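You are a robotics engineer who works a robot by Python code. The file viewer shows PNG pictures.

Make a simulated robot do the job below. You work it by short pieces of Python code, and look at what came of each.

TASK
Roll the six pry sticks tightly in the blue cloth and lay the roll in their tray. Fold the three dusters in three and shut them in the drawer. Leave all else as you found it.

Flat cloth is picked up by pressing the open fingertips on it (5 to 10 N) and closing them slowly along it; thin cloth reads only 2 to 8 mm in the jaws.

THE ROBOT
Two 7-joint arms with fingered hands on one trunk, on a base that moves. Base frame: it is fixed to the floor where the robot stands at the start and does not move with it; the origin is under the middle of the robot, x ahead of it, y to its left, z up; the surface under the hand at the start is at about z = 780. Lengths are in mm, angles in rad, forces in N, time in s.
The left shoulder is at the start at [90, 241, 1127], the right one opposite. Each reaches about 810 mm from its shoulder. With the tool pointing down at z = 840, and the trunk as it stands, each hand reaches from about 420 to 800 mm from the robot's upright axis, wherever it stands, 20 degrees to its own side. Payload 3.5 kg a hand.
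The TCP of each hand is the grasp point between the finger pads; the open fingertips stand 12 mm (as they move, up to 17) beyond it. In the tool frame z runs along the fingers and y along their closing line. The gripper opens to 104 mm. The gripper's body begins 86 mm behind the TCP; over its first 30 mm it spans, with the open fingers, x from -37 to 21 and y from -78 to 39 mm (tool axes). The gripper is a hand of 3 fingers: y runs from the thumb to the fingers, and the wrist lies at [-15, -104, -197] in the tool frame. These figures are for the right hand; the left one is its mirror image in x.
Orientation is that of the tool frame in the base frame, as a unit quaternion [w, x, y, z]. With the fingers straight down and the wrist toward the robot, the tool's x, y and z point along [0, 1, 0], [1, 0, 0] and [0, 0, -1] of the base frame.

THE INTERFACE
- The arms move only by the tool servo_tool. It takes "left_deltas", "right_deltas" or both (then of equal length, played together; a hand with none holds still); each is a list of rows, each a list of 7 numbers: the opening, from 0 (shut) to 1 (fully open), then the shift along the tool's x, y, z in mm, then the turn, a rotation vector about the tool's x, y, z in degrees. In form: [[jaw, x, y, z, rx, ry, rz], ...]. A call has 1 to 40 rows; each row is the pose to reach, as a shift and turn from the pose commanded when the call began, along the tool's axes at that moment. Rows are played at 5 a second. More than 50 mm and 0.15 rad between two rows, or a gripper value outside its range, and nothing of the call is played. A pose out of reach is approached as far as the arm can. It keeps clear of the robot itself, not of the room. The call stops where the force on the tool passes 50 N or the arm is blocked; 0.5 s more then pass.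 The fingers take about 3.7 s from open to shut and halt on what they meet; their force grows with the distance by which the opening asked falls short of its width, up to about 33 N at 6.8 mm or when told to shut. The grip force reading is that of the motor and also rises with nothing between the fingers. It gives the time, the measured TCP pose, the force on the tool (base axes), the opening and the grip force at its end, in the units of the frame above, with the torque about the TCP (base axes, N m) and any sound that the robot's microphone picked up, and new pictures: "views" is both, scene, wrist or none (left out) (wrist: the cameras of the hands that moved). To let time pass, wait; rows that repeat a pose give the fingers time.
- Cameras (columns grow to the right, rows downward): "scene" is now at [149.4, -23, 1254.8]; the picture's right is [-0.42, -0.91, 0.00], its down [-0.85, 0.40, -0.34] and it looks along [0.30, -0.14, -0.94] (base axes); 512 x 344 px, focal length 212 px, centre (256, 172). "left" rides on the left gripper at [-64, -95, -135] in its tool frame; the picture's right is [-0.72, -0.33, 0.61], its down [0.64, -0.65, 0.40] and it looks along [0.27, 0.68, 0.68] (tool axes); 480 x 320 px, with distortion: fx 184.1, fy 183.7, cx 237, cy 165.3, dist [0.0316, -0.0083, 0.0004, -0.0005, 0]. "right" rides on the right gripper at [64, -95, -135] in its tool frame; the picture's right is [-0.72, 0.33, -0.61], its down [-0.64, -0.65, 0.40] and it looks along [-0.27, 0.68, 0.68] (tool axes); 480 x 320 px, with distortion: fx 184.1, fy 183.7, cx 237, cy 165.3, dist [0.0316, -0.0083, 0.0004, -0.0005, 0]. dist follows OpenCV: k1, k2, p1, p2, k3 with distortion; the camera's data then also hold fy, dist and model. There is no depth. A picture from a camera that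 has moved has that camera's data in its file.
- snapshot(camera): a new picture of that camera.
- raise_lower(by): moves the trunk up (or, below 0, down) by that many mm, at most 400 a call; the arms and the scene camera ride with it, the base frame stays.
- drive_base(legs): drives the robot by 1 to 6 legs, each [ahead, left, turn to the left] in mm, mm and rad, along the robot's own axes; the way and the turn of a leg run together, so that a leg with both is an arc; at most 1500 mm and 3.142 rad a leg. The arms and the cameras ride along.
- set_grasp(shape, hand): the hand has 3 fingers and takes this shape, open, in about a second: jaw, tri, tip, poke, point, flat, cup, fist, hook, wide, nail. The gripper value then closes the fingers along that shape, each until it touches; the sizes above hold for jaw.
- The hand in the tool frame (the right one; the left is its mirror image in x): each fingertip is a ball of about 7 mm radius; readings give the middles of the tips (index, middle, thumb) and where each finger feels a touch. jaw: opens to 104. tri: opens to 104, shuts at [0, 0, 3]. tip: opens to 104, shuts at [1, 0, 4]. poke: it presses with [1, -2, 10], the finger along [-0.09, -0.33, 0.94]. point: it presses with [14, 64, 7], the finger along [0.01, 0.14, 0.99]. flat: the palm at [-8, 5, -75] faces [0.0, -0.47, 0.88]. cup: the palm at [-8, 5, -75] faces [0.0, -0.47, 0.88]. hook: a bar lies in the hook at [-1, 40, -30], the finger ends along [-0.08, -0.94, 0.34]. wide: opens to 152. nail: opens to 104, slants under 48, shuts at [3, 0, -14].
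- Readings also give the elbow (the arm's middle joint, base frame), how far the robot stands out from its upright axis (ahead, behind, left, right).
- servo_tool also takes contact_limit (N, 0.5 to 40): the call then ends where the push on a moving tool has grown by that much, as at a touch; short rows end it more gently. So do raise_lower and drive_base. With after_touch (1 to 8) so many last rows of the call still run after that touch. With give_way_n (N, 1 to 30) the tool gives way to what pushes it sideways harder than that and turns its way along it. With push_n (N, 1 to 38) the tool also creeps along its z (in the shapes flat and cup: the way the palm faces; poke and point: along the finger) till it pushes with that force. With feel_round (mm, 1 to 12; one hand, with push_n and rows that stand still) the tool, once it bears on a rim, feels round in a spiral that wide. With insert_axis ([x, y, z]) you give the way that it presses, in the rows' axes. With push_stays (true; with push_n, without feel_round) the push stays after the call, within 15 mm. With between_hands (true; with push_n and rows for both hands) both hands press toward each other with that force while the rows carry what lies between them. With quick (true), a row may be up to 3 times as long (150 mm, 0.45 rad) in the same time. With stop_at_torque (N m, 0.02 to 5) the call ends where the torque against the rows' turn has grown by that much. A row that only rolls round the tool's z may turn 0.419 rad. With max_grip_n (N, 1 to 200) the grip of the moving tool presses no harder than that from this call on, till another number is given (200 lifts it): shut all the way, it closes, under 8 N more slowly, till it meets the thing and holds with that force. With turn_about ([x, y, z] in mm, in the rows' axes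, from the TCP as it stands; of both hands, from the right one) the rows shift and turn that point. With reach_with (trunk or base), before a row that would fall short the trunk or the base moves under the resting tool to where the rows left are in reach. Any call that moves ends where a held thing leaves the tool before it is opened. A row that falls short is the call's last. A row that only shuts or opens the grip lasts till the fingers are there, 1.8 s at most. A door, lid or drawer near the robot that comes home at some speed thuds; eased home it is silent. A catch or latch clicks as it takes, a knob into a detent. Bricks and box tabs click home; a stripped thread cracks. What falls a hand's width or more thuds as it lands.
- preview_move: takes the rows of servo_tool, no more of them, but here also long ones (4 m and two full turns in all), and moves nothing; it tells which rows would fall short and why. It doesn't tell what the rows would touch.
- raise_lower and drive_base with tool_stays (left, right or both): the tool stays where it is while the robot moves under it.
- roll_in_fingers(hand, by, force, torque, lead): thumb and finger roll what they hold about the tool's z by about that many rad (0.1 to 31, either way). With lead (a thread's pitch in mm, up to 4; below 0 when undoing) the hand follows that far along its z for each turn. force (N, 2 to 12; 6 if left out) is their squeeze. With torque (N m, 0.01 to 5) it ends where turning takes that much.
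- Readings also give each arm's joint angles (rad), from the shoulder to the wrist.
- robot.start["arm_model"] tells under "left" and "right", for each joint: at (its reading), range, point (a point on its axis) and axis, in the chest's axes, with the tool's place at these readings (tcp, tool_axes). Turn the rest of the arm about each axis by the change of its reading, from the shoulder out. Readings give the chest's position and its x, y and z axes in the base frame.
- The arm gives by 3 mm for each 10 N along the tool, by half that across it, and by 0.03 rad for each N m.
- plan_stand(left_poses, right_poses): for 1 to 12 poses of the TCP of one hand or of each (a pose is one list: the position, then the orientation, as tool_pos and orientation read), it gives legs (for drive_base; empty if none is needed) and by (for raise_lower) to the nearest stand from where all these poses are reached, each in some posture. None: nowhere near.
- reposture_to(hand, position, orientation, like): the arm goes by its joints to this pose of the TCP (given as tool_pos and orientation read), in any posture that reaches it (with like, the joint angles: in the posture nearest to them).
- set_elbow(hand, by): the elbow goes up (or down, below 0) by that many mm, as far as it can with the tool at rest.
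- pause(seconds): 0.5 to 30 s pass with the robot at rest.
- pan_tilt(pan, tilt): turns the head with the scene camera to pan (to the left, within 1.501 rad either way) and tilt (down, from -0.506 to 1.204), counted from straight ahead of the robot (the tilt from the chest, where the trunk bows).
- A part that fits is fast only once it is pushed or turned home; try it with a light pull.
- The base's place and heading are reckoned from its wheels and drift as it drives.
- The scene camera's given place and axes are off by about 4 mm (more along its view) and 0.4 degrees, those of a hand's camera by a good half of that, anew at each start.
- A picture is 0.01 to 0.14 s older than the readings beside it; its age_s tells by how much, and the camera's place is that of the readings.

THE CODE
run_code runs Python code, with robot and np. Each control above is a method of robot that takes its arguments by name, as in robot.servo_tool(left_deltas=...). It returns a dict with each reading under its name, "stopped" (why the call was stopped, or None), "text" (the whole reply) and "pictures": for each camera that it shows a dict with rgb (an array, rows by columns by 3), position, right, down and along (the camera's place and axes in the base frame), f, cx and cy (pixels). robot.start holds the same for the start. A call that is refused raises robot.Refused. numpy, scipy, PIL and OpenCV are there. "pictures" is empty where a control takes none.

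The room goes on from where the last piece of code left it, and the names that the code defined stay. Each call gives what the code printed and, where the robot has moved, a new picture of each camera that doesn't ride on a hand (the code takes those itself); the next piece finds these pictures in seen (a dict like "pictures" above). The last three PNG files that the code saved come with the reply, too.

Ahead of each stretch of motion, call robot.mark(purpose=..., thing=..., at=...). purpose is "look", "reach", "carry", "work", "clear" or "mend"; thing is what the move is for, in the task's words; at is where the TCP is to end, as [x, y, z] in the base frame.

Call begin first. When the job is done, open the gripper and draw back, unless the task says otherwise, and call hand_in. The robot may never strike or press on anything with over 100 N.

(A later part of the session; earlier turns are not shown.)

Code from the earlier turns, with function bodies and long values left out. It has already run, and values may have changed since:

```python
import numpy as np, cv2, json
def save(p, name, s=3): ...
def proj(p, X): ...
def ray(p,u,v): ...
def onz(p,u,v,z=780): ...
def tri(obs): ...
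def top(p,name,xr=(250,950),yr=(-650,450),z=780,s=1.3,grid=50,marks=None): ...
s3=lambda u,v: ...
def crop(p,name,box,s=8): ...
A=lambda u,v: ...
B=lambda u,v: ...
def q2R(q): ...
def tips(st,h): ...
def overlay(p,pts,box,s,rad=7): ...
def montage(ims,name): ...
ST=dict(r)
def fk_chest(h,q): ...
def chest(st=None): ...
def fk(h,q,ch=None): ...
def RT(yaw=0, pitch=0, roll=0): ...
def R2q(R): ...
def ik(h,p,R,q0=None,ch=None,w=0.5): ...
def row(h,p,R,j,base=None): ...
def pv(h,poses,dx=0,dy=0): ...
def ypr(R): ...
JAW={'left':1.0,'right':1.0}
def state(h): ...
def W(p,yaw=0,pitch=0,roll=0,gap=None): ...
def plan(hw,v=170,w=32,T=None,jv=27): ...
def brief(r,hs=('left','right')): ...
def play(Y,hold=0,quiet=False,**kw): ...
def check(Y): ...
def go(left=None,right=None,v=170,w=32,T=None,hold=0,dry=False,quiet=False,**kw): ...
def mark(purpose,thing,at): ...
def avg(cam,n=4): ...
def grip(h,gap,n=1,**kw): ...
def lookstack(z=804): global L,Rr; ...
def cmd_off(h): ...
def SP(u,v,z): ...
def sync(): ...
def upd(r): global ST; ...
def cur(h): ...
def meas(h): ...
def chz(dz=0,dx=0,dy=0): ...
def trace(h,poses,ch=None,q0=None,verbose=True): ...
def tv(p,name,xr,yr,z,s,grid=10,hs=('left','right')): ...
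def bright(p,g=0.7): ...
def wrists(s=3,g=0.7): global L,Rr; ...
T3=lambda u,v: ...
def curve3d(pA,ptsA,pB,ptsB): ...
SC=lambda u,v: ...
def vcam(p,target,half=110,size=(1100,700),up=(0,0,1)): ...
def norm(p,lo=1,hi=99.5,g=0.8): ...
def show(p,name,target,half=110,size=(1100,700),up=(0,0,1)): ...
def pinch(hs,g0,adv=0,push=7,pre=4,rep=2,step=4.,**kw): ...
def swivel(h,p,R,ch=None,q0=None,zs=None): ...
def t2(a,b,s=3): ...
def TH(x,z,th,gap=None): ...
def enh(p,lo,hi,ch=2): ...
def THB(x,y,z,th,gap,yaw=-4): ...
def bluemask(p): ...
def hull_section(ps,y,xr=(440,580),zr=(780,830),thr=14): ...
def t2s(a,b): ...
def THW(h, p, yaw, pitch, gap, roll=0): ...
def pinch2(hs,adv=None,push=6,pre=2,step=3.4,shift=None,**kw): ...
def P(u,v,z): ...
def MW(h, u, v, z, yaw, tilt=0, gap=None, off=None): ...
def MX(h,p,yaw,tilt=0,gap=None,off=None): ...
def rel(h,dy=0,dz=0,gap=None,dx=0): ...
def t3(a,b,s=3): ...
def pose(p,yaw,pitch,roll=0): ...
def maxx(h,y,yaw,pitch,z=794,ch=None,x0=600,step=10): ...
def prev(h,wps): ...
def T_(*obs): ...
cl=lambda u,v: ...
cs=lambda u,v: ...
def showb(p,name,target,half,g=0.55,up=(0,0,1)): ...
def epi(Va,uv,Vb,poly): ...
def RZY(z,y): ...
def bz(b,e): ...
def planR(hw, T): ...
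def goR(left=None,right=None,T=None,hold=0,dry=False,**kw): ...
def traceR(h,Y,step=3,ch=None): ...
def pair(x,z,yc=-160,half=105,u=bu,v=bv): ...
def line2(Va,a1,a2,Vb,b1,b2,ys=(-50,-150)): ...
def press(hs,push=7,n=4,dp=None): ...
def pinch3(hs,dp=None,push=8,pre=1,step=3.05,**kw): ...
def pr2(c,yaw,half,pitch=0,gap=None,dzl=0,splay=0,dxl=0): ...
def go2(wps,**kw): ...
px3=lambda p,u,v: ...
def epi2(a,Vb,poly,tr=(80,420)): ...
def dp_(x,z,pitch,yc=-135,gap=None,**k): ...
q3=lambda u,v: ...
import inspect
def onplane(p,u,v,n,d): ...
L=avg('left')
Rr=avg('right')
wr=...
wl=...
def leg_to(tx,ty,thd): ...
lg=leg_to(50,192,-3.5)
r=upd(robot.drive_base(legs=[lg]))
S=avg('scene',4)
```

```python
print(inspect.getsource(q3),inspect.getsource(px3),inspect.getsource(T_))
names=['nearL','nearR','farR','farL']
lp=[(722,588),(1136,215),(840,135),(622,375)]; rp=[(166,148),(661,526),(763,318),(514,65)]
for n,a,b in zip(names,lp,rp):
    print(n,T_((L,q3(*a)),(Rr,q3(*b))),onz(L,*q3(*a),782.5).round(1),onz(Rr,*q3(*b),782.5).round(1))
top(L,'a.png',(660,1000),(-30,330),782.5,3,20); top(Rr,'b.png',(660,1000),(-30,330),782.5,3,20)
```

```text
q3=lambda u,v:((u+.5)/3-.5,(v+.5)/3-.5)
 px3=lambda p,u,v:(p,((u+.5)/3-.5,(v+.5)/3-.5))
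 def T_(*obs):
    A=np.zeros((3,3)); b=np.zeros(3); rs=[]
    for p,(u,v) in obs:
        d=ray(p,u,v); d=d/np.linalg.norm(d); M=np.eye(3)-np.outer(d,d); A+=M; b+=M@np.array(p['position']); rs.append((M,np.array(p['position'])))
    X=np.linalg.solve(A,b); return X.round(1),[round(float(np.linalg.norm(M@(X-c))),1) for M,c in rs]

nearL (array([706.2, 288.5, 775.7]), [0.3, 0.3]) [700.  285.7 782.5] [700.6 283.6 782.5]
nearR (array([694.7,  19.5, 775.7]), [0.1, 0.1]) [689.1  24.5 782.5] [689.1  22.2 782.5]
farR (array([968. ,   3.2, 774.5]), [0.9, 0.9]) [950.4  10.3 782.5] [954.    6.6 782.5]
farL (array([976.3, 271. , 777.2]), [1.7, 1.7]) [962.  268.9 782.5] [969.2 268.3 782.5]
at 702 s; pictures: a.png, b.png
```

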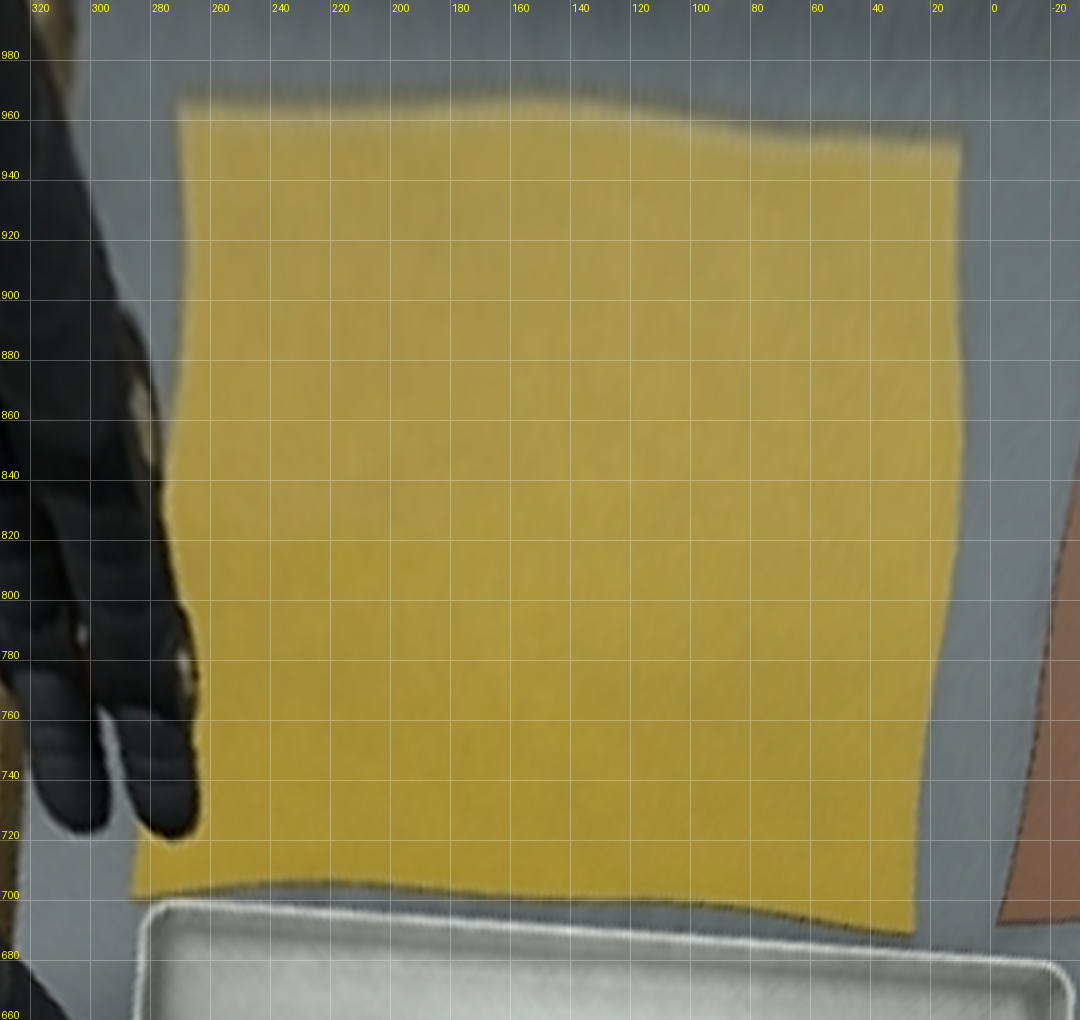

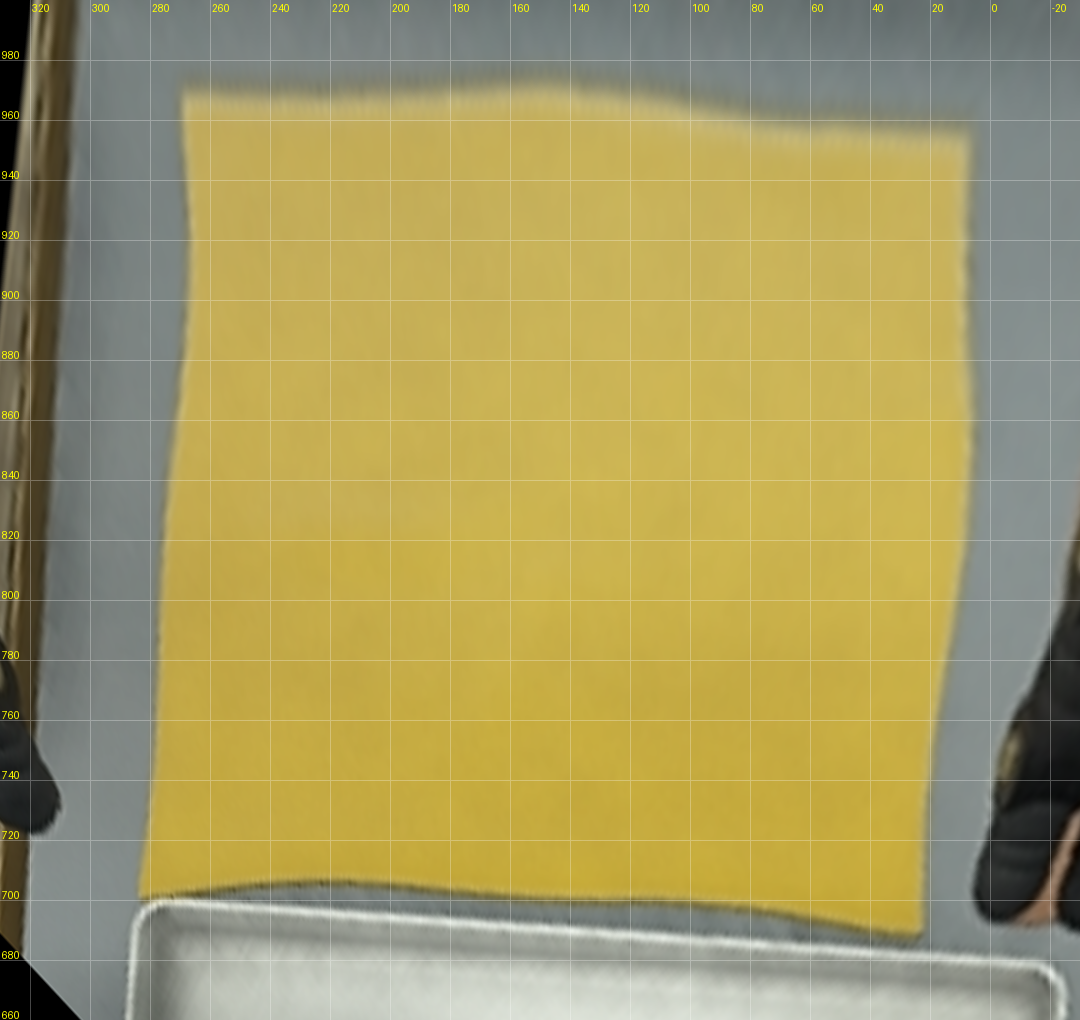

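```python
pl=np.array([789,252.5]); pr=np.array([777,41.5]); yw=-3.3
wl=[W((*(pl+[-45,1]),835),yw,0.5,0,gap=44),W((*(pl+[-3,0]),806),yw,-0.3,0),W((*pl,794.5),yw,-0.3,0)]
wr=[W((*(pr+[-45,1]),835),yw,0.5,0,gap=44),W((*(pr+[-3,0]),806),yw,0.3,0),W((*pr,794.5),yw,0.3,0)]
_=trace('left',wl+[W((*pl,785),yw,-0.3,0)]); _=trace('right',wr+[W((*pr,785),yw,0.3,0)])
Y=go(left=wl+[W((*pl,786),yw,-0.3,0)],right=wr+[W((*pr,786),yw,0.3,0)],v=[170,110,40,40],dry=True)
```

```text
l [744 254 835  -3   0   0] err 0.0 margin 0.74 j2 elb [ 438.  468. 1060.] q4 1.14 q6 -1.07
   l [786 252 806  -3   0   0] err 0.0 margin 0.53 j2 elb [ 441.  405. 1051.] q4 0.67 q6 -0.90
   l [789 252 794  -3   0   0] err 0.0 margin 0.49 j2 elb [ 440.  393. 1046.] q4 0.58 q6 -0.86
   l [789 252 785  -3   0   0] err 0.0 margin 0.47 j2 elb [ 438.  387. 1042.] q4 0.53 q6 -0.83
   r [732  42 835  -3   0   0] err 0.0 margin 0.45 j2 elb [377. -81. 969.] q4 1.09 q6 -1.32
   r [774  42 806  -3   0   0] err 0.0 margin 0.32 j2 elb [ 399.  -45. 1014.] q4 0.58 q6 -1.02
   r [777  42 794  -3   0   0] err 0.0 margin 0.29 j2 elb [ 401.  -36. 1022.] q4 0.47 q6 -0.95
   r [777  42 785  -3   0   0] err 0.0 margin 0.28 j2 elb [ 402.  -31. 1025.] q4 0.40 q6 -0.90
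11 rows every row is in reach
left fingertips at the last pose, as now bent (base frame): [[817.0, 245.0, 782.0], [818.0, 262.0, 782.0], [760.0, 254.0, 783.0]]
right fingertips at the last pose, as now bent (base frame): [[806.0, 46.0, 782.0], [805.0, 29.0, 782.0], [747.0, 43.0, 783.0]]
at 702 s; pictures: scene
```

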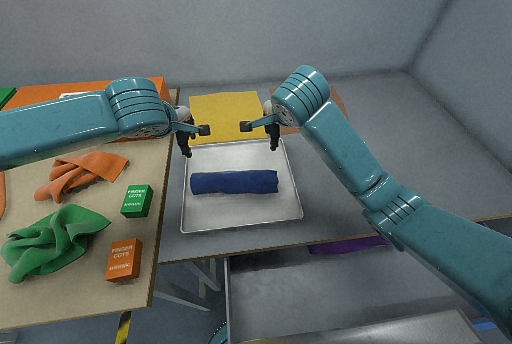

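```python
mark('reach','yellow duster',wl[-1])
r=go(left=wl,right=wr,v=[170,110,40])
T0={h:np.array(r[h+'_torque']) for h in ('left','right')}; F0={h:np.array(r[h+'_contact_force']) for h in ('left','right')}
print(T0,F0,JAW)
if max(abs(F0[h][2]) for h in F0)<2.5:
    press(['left','right'])
```

```text
t 704.7 stopped: None
  left [788.7, 252.9, 794.1] [-3.3 -0.2 -0.1] F [-0.4, -0.2, 0.2] gap 41.7 grip 0.0 elb [440.0, 396.0, 1045.0]
  right [777.3, 41.6, 795.2] [-3.1  0.3 -0.3] F [-0.2, 0.1, 0.5] gap 44.1 grip 0.0 elb [404.0, -43.0, 1028.0]
  + left joints allow a turn about the tool's z of [0.349, -0.349]
  + right joints allow a turn about the tool's z of [0.175, -0.349]
{'left': array([ 0.03, -0.04,  0.  ]), 'right': array([-0.03,  0.01,  0.01])} {'left': array([-0.4, -0.2,  0.2]), 'right': array([-0.2,  0.1,  0.5])} {'left': 0.4230769230769231, 'right': 0.4230769230769231}
t 706.0 stopped: None
  left [789.3, 252.2, 792.2] [-3.3  0.2  0. ] F [-1.2, 0.2, 7.5] gap 43.8 grip 0.0 elb [439.0, 391.0, 1044.0]
  right [777.1, 42.0, 792.3] [-3.1  0.4 -0.2] F [0.1, -1.3, 8.0] gap 44.4 grip 0.0 elb [405.0, -37.0, 1032.0]
  + left_mean force [-0.77, -0.08, 4.78]
  + right_mean force [0.09, -0.9, 4.75]
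  + left joints allow a turn about the tool's z of [0.349, -0.349]
  + right joints allow a turn about the tool's z of [0.175, -0.349]
left M [0.05 0.04 0.02] F [-0.8  0.4  7.3] load at (along y of tool) -6 mm [[-6.6, 29.1, 4.0], [9.9, 29.2, 3.6], [-0.1, -30.0, 3.3]] None
right M [0.05 0.2  0.05] F [ 0.3 -1.4  7.5] load at (along y of tool) -27 mm [[6.5, 28.9, 3.6], [-10.3, 29.1, 4.1], [-0.3, -30.0, 3.6]] None
at 706 s; pictures: scene
```

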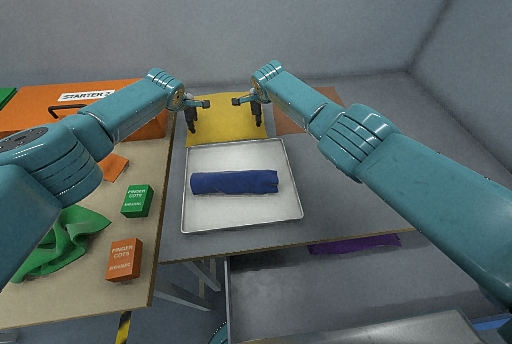

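```python
mark('reach','yellow duster',wl[-1])
press(['left','right'],n=3,dp={'left':0.3,'right':1.0})
```

```text
t 707.1 stopped: None
  left [789.4, 252.1, 792.3] [-3.5 -0.1  0.2] F [-1.3, 0.0, 6.1] gap 44.4 grip 0.1 elb [439.0, 390.0, 1045.0]
  right [777.4, 42.6, 792.3] [-3.2 -0.4 -0.1] F [-0.1, -0.8, 5.2] gap 44.7 grip 0.0 elb [406.0, -29.0, 1040.0]
  + left_mean force [-1.58, -0.09, 7.1]
  + right_mean force [0.39, -0.8, 5.75]
  + left joints allow a turn about the tool's z of [0.349, -0.349]
  + right joints allow a turn about the tool's z of [0.0, -0.175]
left M [ 0.01 -0.13 -0.02] F [-0.9  0.2  5.9] load at (along y of tool) 22 mm [[-6.6, 29.1, 4.0], [11.2, 29.1, 4.6], [-0.7, -30.1, 3.4]] None
right M [-0.03 -0.08  0.01] F [ 0.1 -0.9  4.7] load at (along y of tool) 17 mm [[6.5, 28.9, 3.6], [-10.3, 29.1, 4.1], [-0.3, -30.0, 3.6]] None
at 707 s; pictures: scene
```

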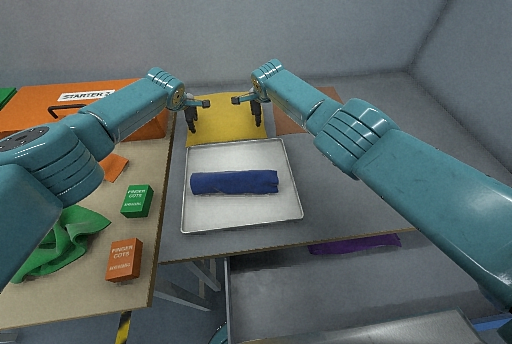

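```python
mark('work','yellow duster',wl[-1])
r=pinch3(['left','right'],dp={'left':0.17,'right':0.22},push=8)
wrists()
```

```text
t 717.2 stopped: None
  left [789.4, 251.7, 791.6] [-3.5 -0.1 -0.1] F [-2.4, -0.1, 8.5] gap 3.3 grip 32.9 elb [439.1, 387.0, 1044.1]
  right [777.9, 42.1, 791.5] [-3.2 -0.2 -0. ] F [-1.3, -0.1, 7.9] gap 3.6 grip 33.5 elb [407.0, -25.0, 1044.0]
  + left_mean force [-0.17, 0.09, 7.91]
  + right_mean force [0.3, -0.51, 7.97]
  + left joints allow a turn about the tool's z of [0.349, -0.349]
  + right joints allow a turn about the tool's z of [0.0, -0.175]
at 717 s; pictures: scene, a.png, b.png
```

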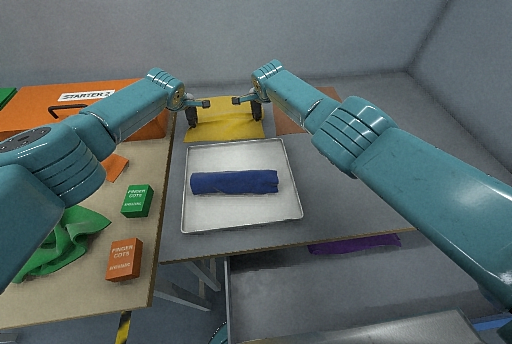

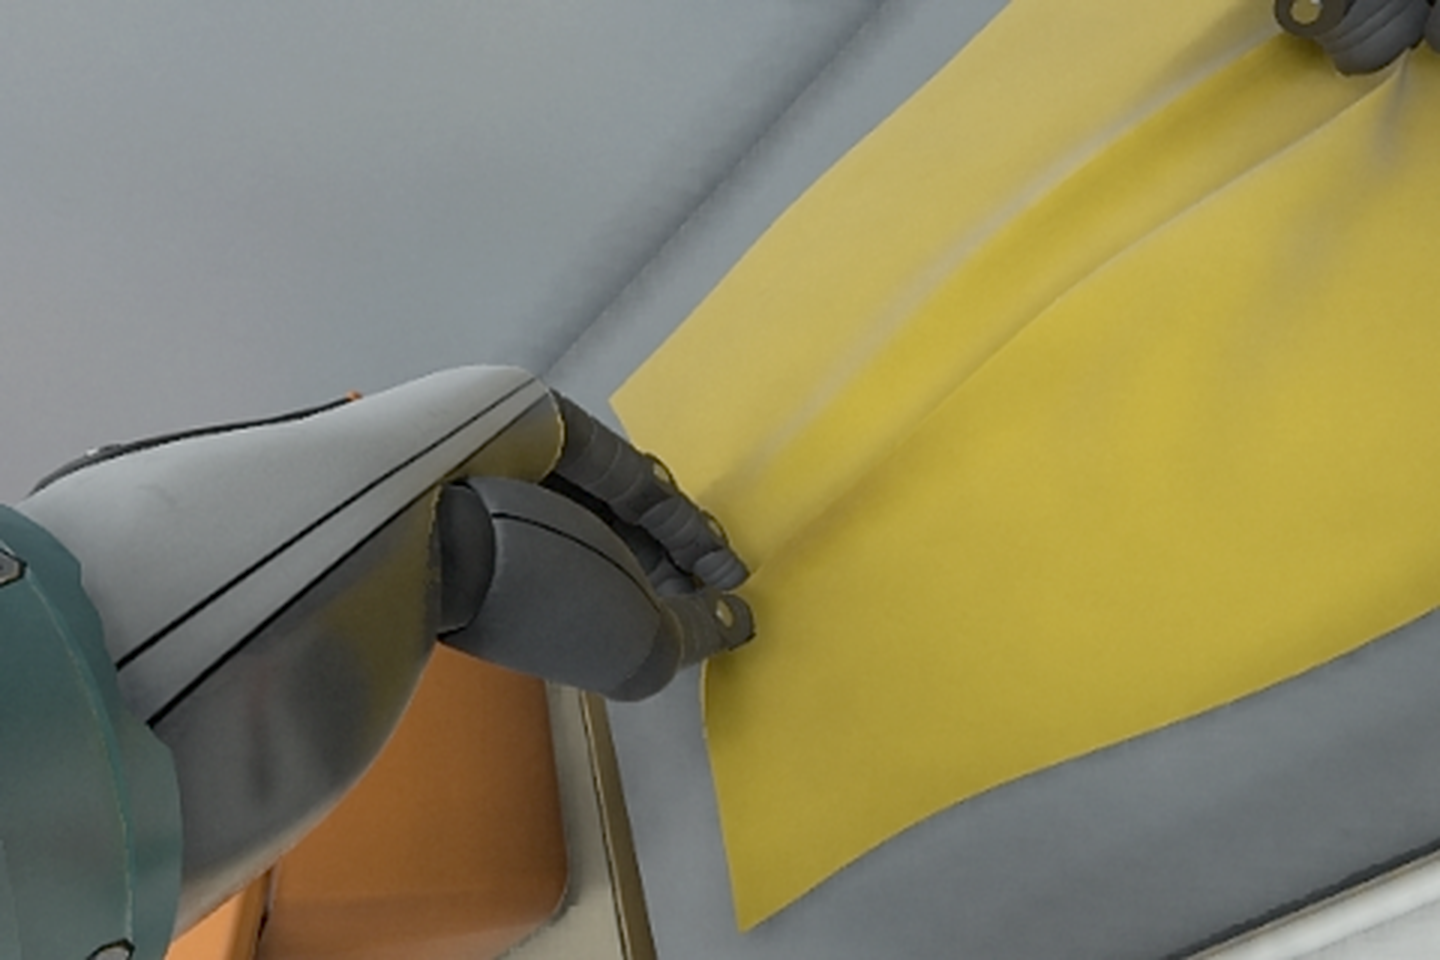

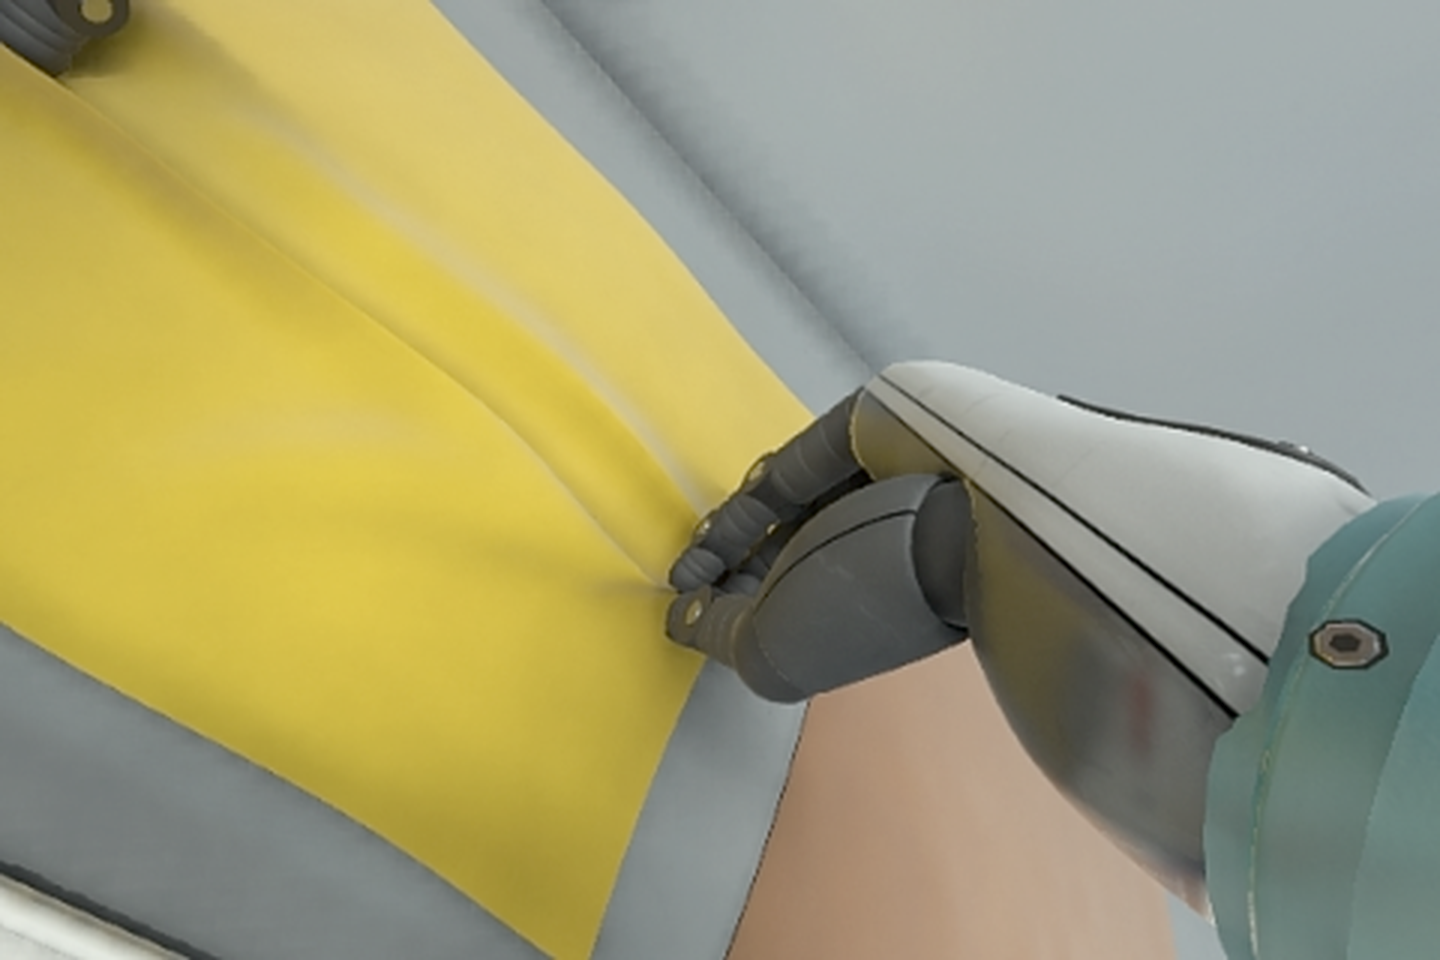

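```python
showb(L,'a.png',(789,245,787),30,g=0.6); showb(Rr,'b.png',(778,50,787),30,g=0.6)
top(L,'s.png',(660,1000),(-30,330),782.5,3,20)
print(ST['left_fingertips'],ST['right_fingertips'],ST.get('left_touch'),ST.get('right_touch'))
```

```text
[[-6.5, 8.3, 3.6], [9.6, 4.6, 0.9], [-1.2, -5.0, 0.7]] [[6.5, 8.3, 2.1], [-12.1, 7.1, 2.8], [-0.3, -5.0, 1.3]] None None
at 717 s; pictures: a.png, b.png, s.png
```

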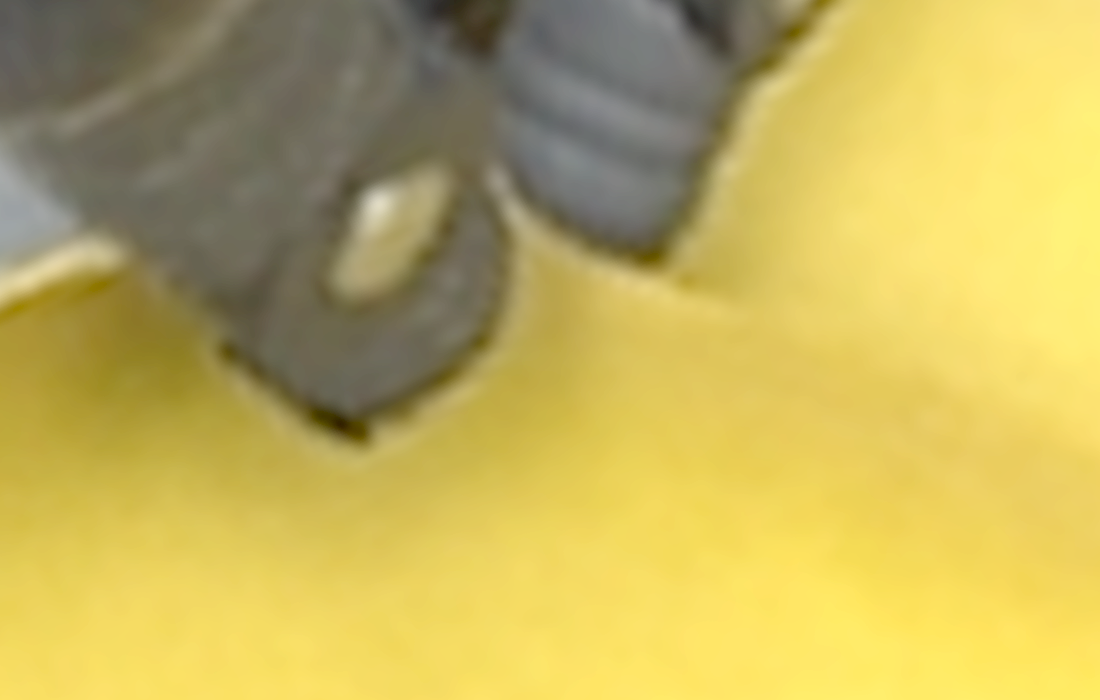

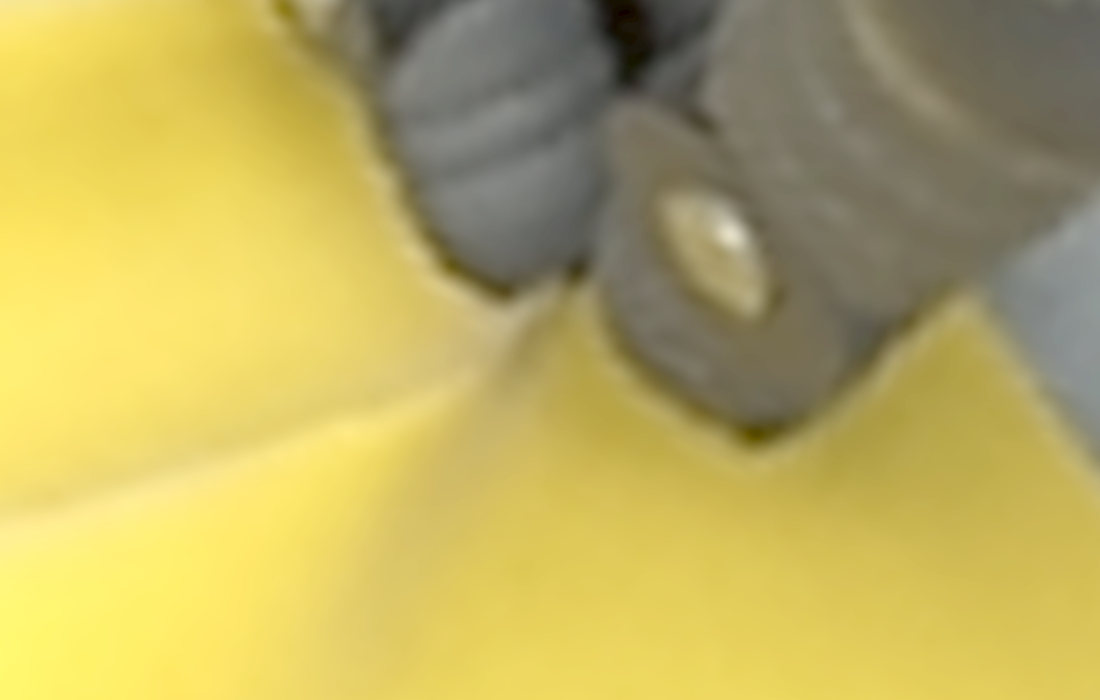

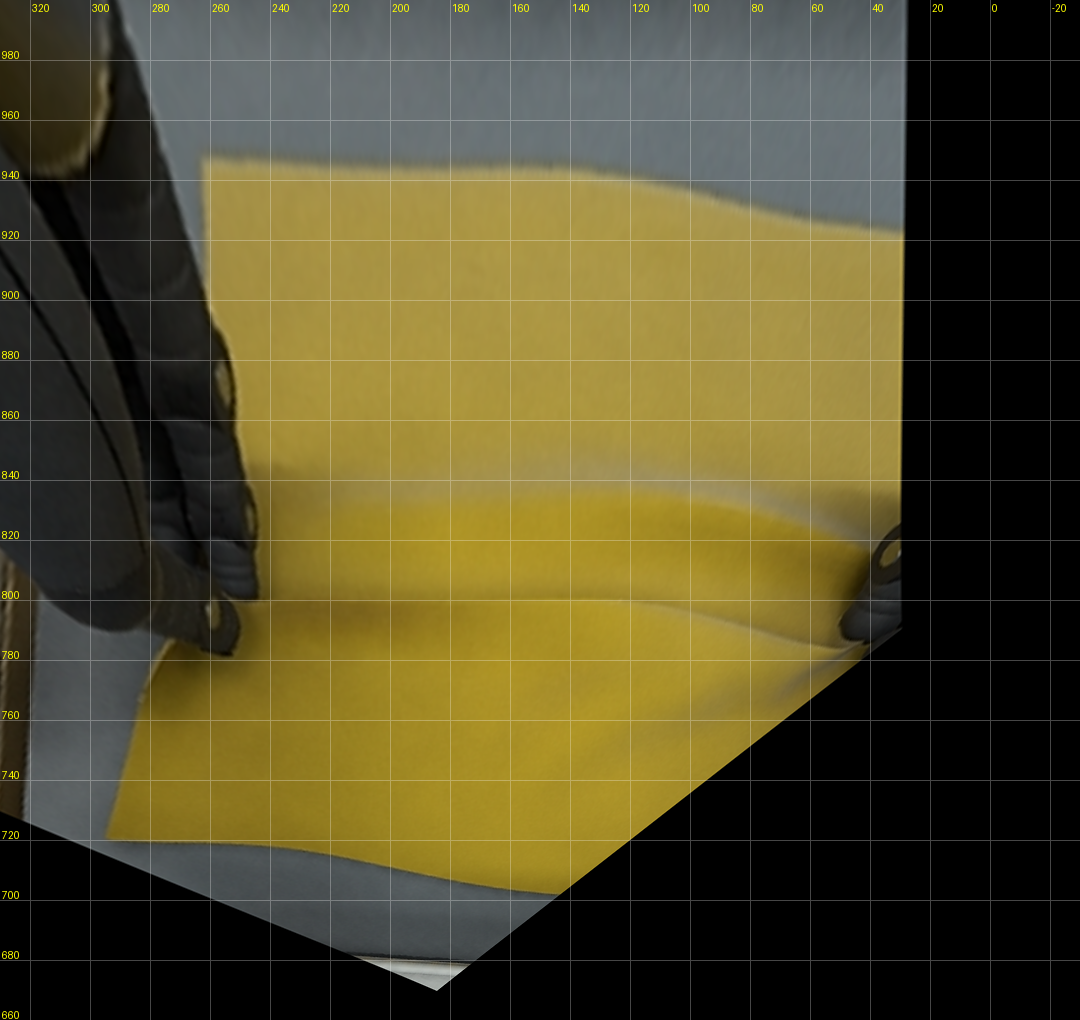

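```python
mark('carry','yellow duster',(789,252,822))
r=go(left=[W((788,252,822),yw,0,0)],right=[W((776.5,42,822),yw,0,0)],v=40)
wrists()
print(ST['left_fingertips'],ST['right_fingertips'])
```

```text
t 718.8 stopped: None
  left [788.2, 251.8, 822.1] [-3.3 -0.5  0.1] F [-0.4, -0.5, -0.6] gap 2.4 grip 32.5 elb [443.0, 405.0, 1057.0]
  right [777.0, 42.5, 822.8] [-3.3 -0.6 -0.1] F [0.0, 0.0, -0.5] gap 0.0 grip 32.9 elb [409.0, -53.9, 1041.0]
  + left joints allow a turn about the tool's z of [0.349, -0.349]
  + right joints allow a turn about the tool's z of [0.175, -0.349]
[[-6.1, 9.0, 4.5], [9.6, 4.6, 0.9], [-0.9, -3.7, 1.3]] [[6.5, -1.4, 0.1], [-7.9, 9.3, 4.0], [-0.6, 3.3, -0.6]]
at 719 s; pictures: scene, a.png, b.png
```

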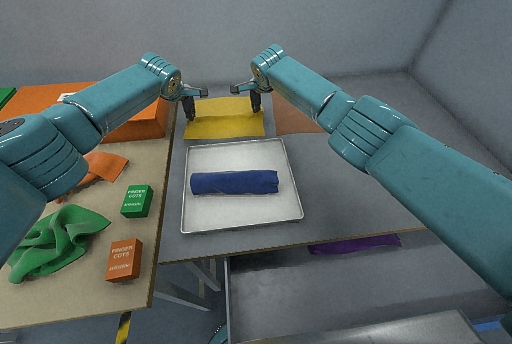

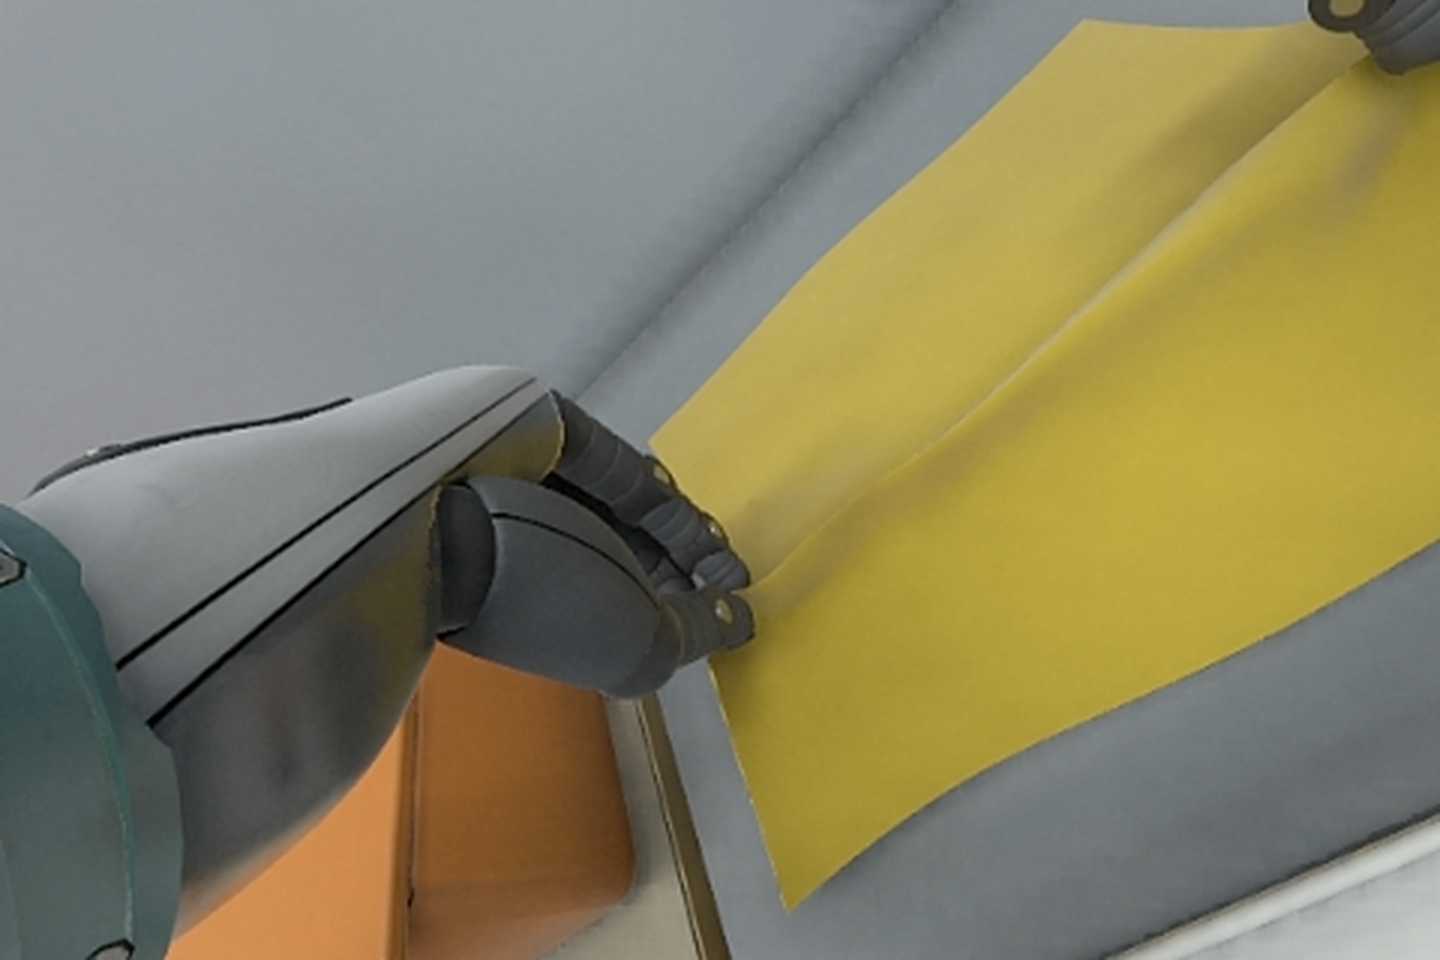

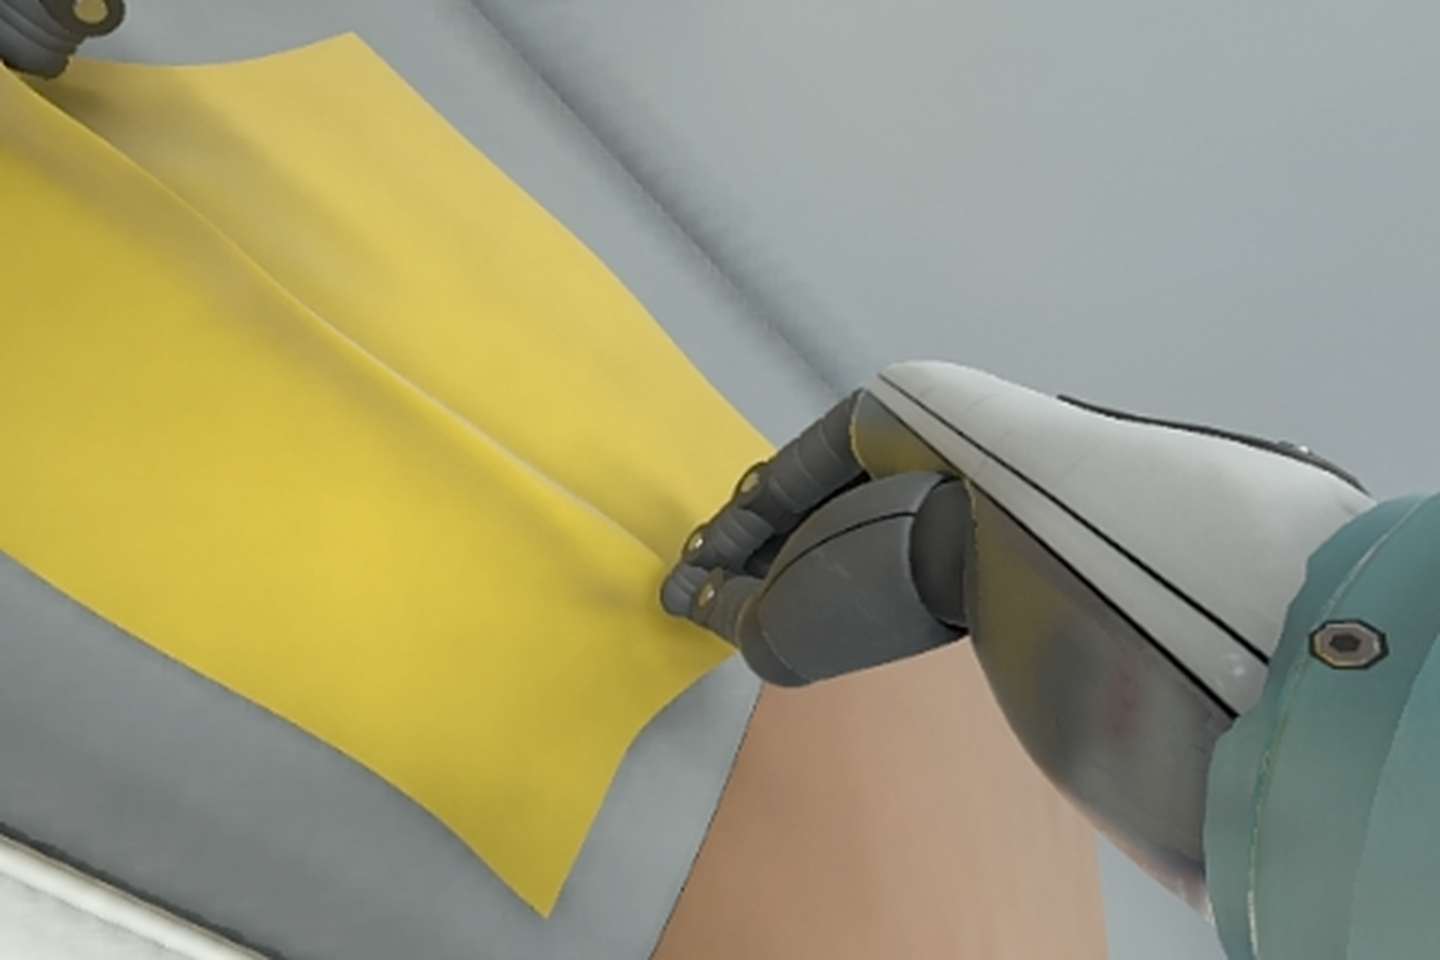

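```python
polyR=[(5,62),(100,140),(220,230),(310,310),(420,390),(520,463),(600,515),(660,562)]
polyL=[(760,582),(800,545),(850,503),(940,435),(1030,352),(1130,265),(1230,170),(1300,112),(1365,58)]
for a in polyL:
    try: print(a,epi2((L,q3(*a)),Rr,[q3(*b) for b in polyR]))
    except Exception as e: print(a,e)
top(Rr,'b.png',(660,1000),(-30,330),782.5,3,20); top(L,'a.png',(660,1000),(-30,330),782.5,3,20)
S=avg('scene',4); top(S,'s.png',(660,1000),(-30,330),783,3,20)
```

```text
(760, 582) (array([788.2, 239.7, 820.9]), 0.0)
(800, 545) (array([839.8, 238.4, 748.5]), 1.2)
(850, 503) (array([799.1, 204.4, 804.7]), 1.3)
(940, 435) (array([902.6, 146.9, 647.7]), 0.0)
(1030, 352) (array([907.4,  76.9, 643.6]), 0.0)
(1130, 265) (array([828. ,  77. , 758.5]), 0.0)
(1230, 170) (array([836.3,  29.1, 749.6]), 1.5)
(1300, 112) (array([801.6,  48.4, 798.2]), 1.4)
(1365, 58) (array([782. ,  59.2, 825.4]), 1.2)
at 719 s; pictures: b.png, a.png, s.png
```

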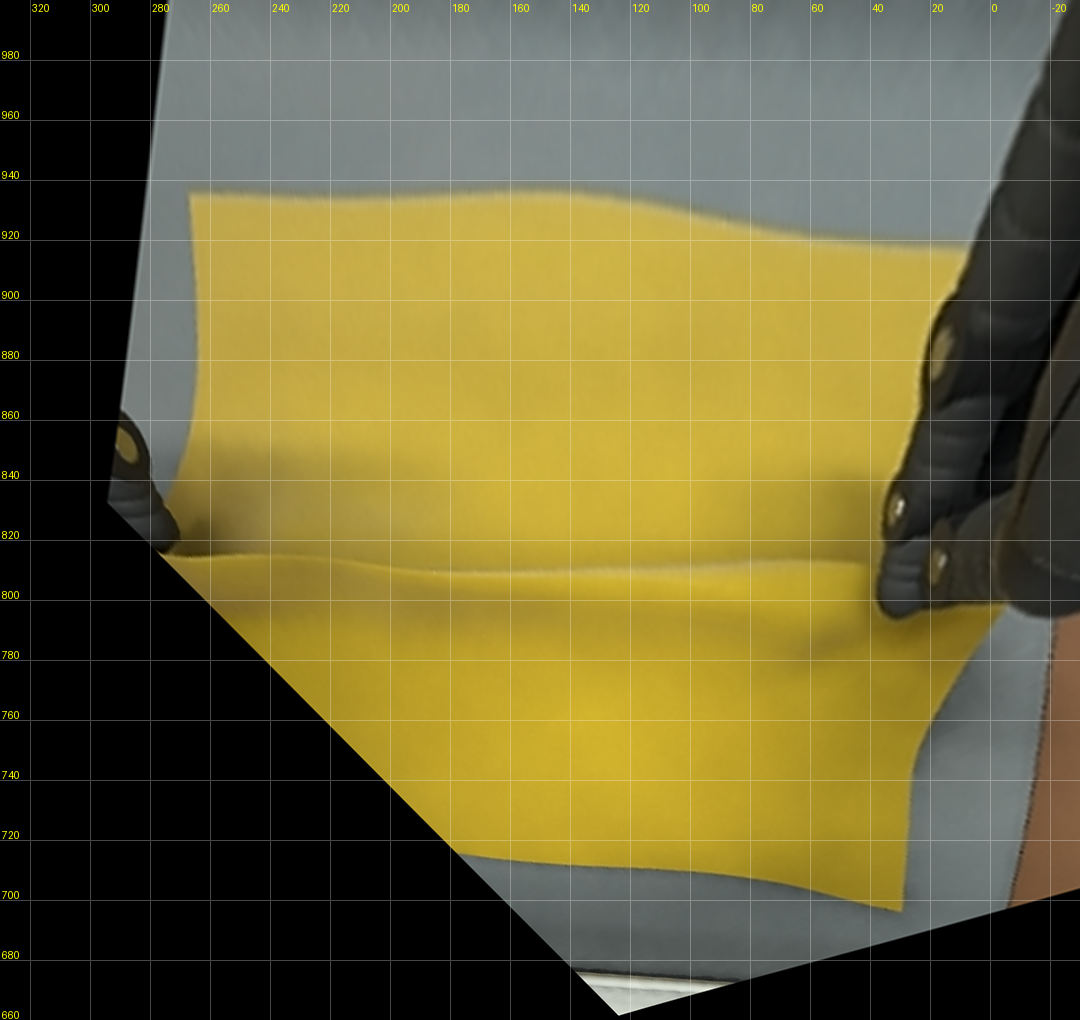

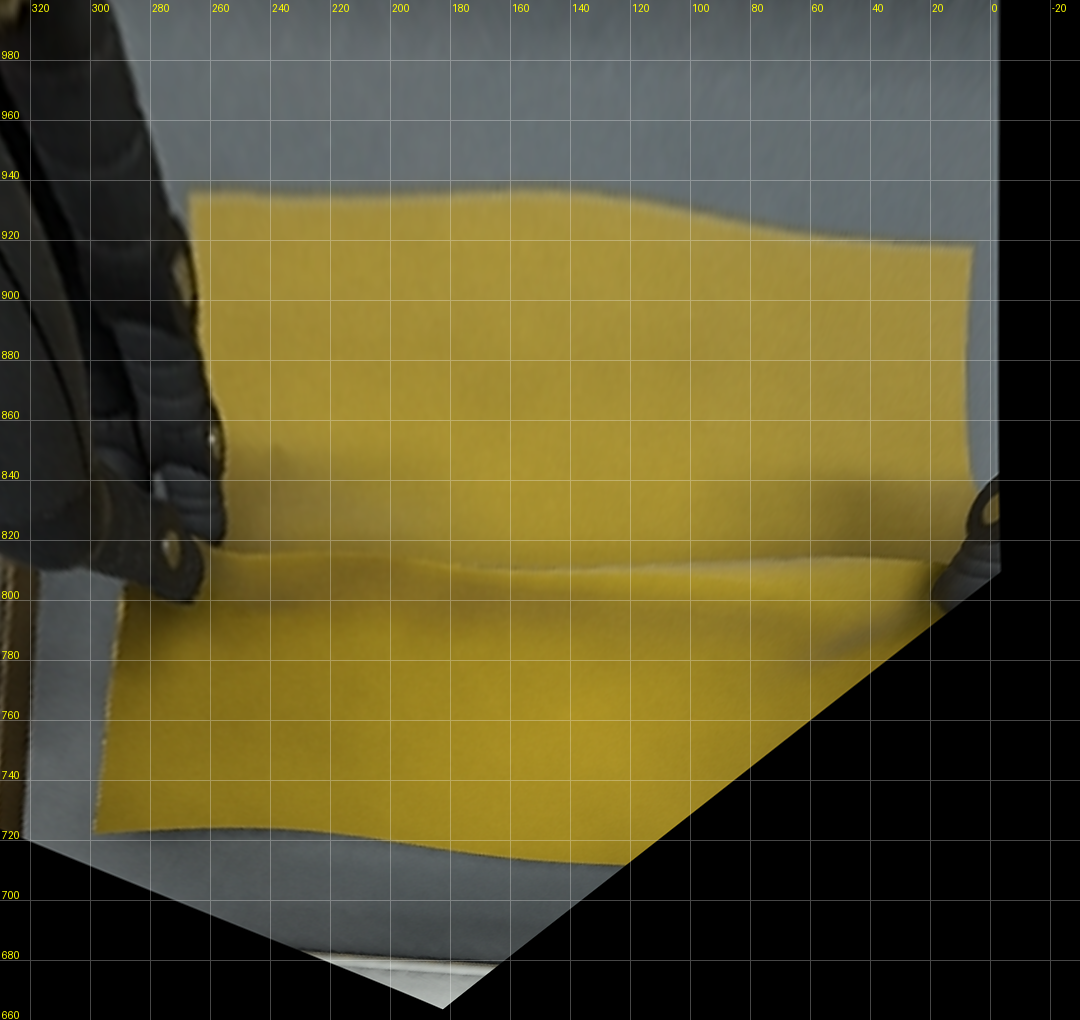

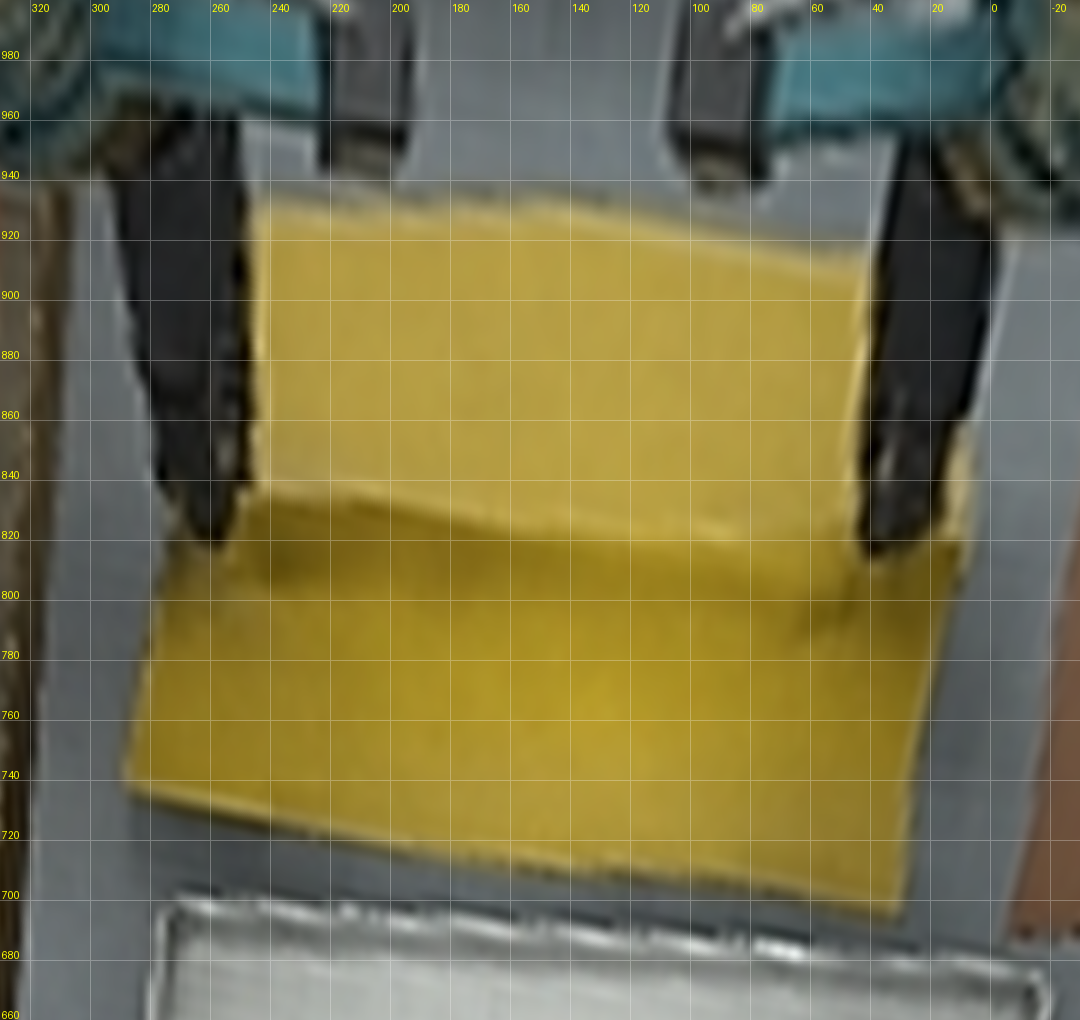

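```python
def sp(x,y,z=783): return (S,tuple(proj(S,np.array([[x,y,z]],float))[0]))
cl=T_(px3(L,790,910),sp(738.5,288.5)); cr=T_(px3(Rr,548,917),sp(694.5,30.5)); print(cl,cr)
print('far',onz(L,*q3(650,443),782.5),onz(Rr,*q3(352,33),782.5),onz(L,*q3(1085,20),782.5))
qa=showb(L,'a.png',(770,240,805),70,g=0.8); qb=showb(Rr,'b.png',(760,50,805),70,g=0.8)
showb(S,'s.png',(780,150,805),160,g=0.8)
```

```text
(array([718.3, 284.2, 802.6]), [1.0, 1.0]) (array([696.3,  29.4, 781.6]), [0.7, 0.7])
far [932.31671612 265.92760997 782.5       ] [934.28673701 266.08165958 782.5       ] [915.90476788   6.51032403 782.5       ]
at 719 s; pictures: a.png, b.png, s.png
```

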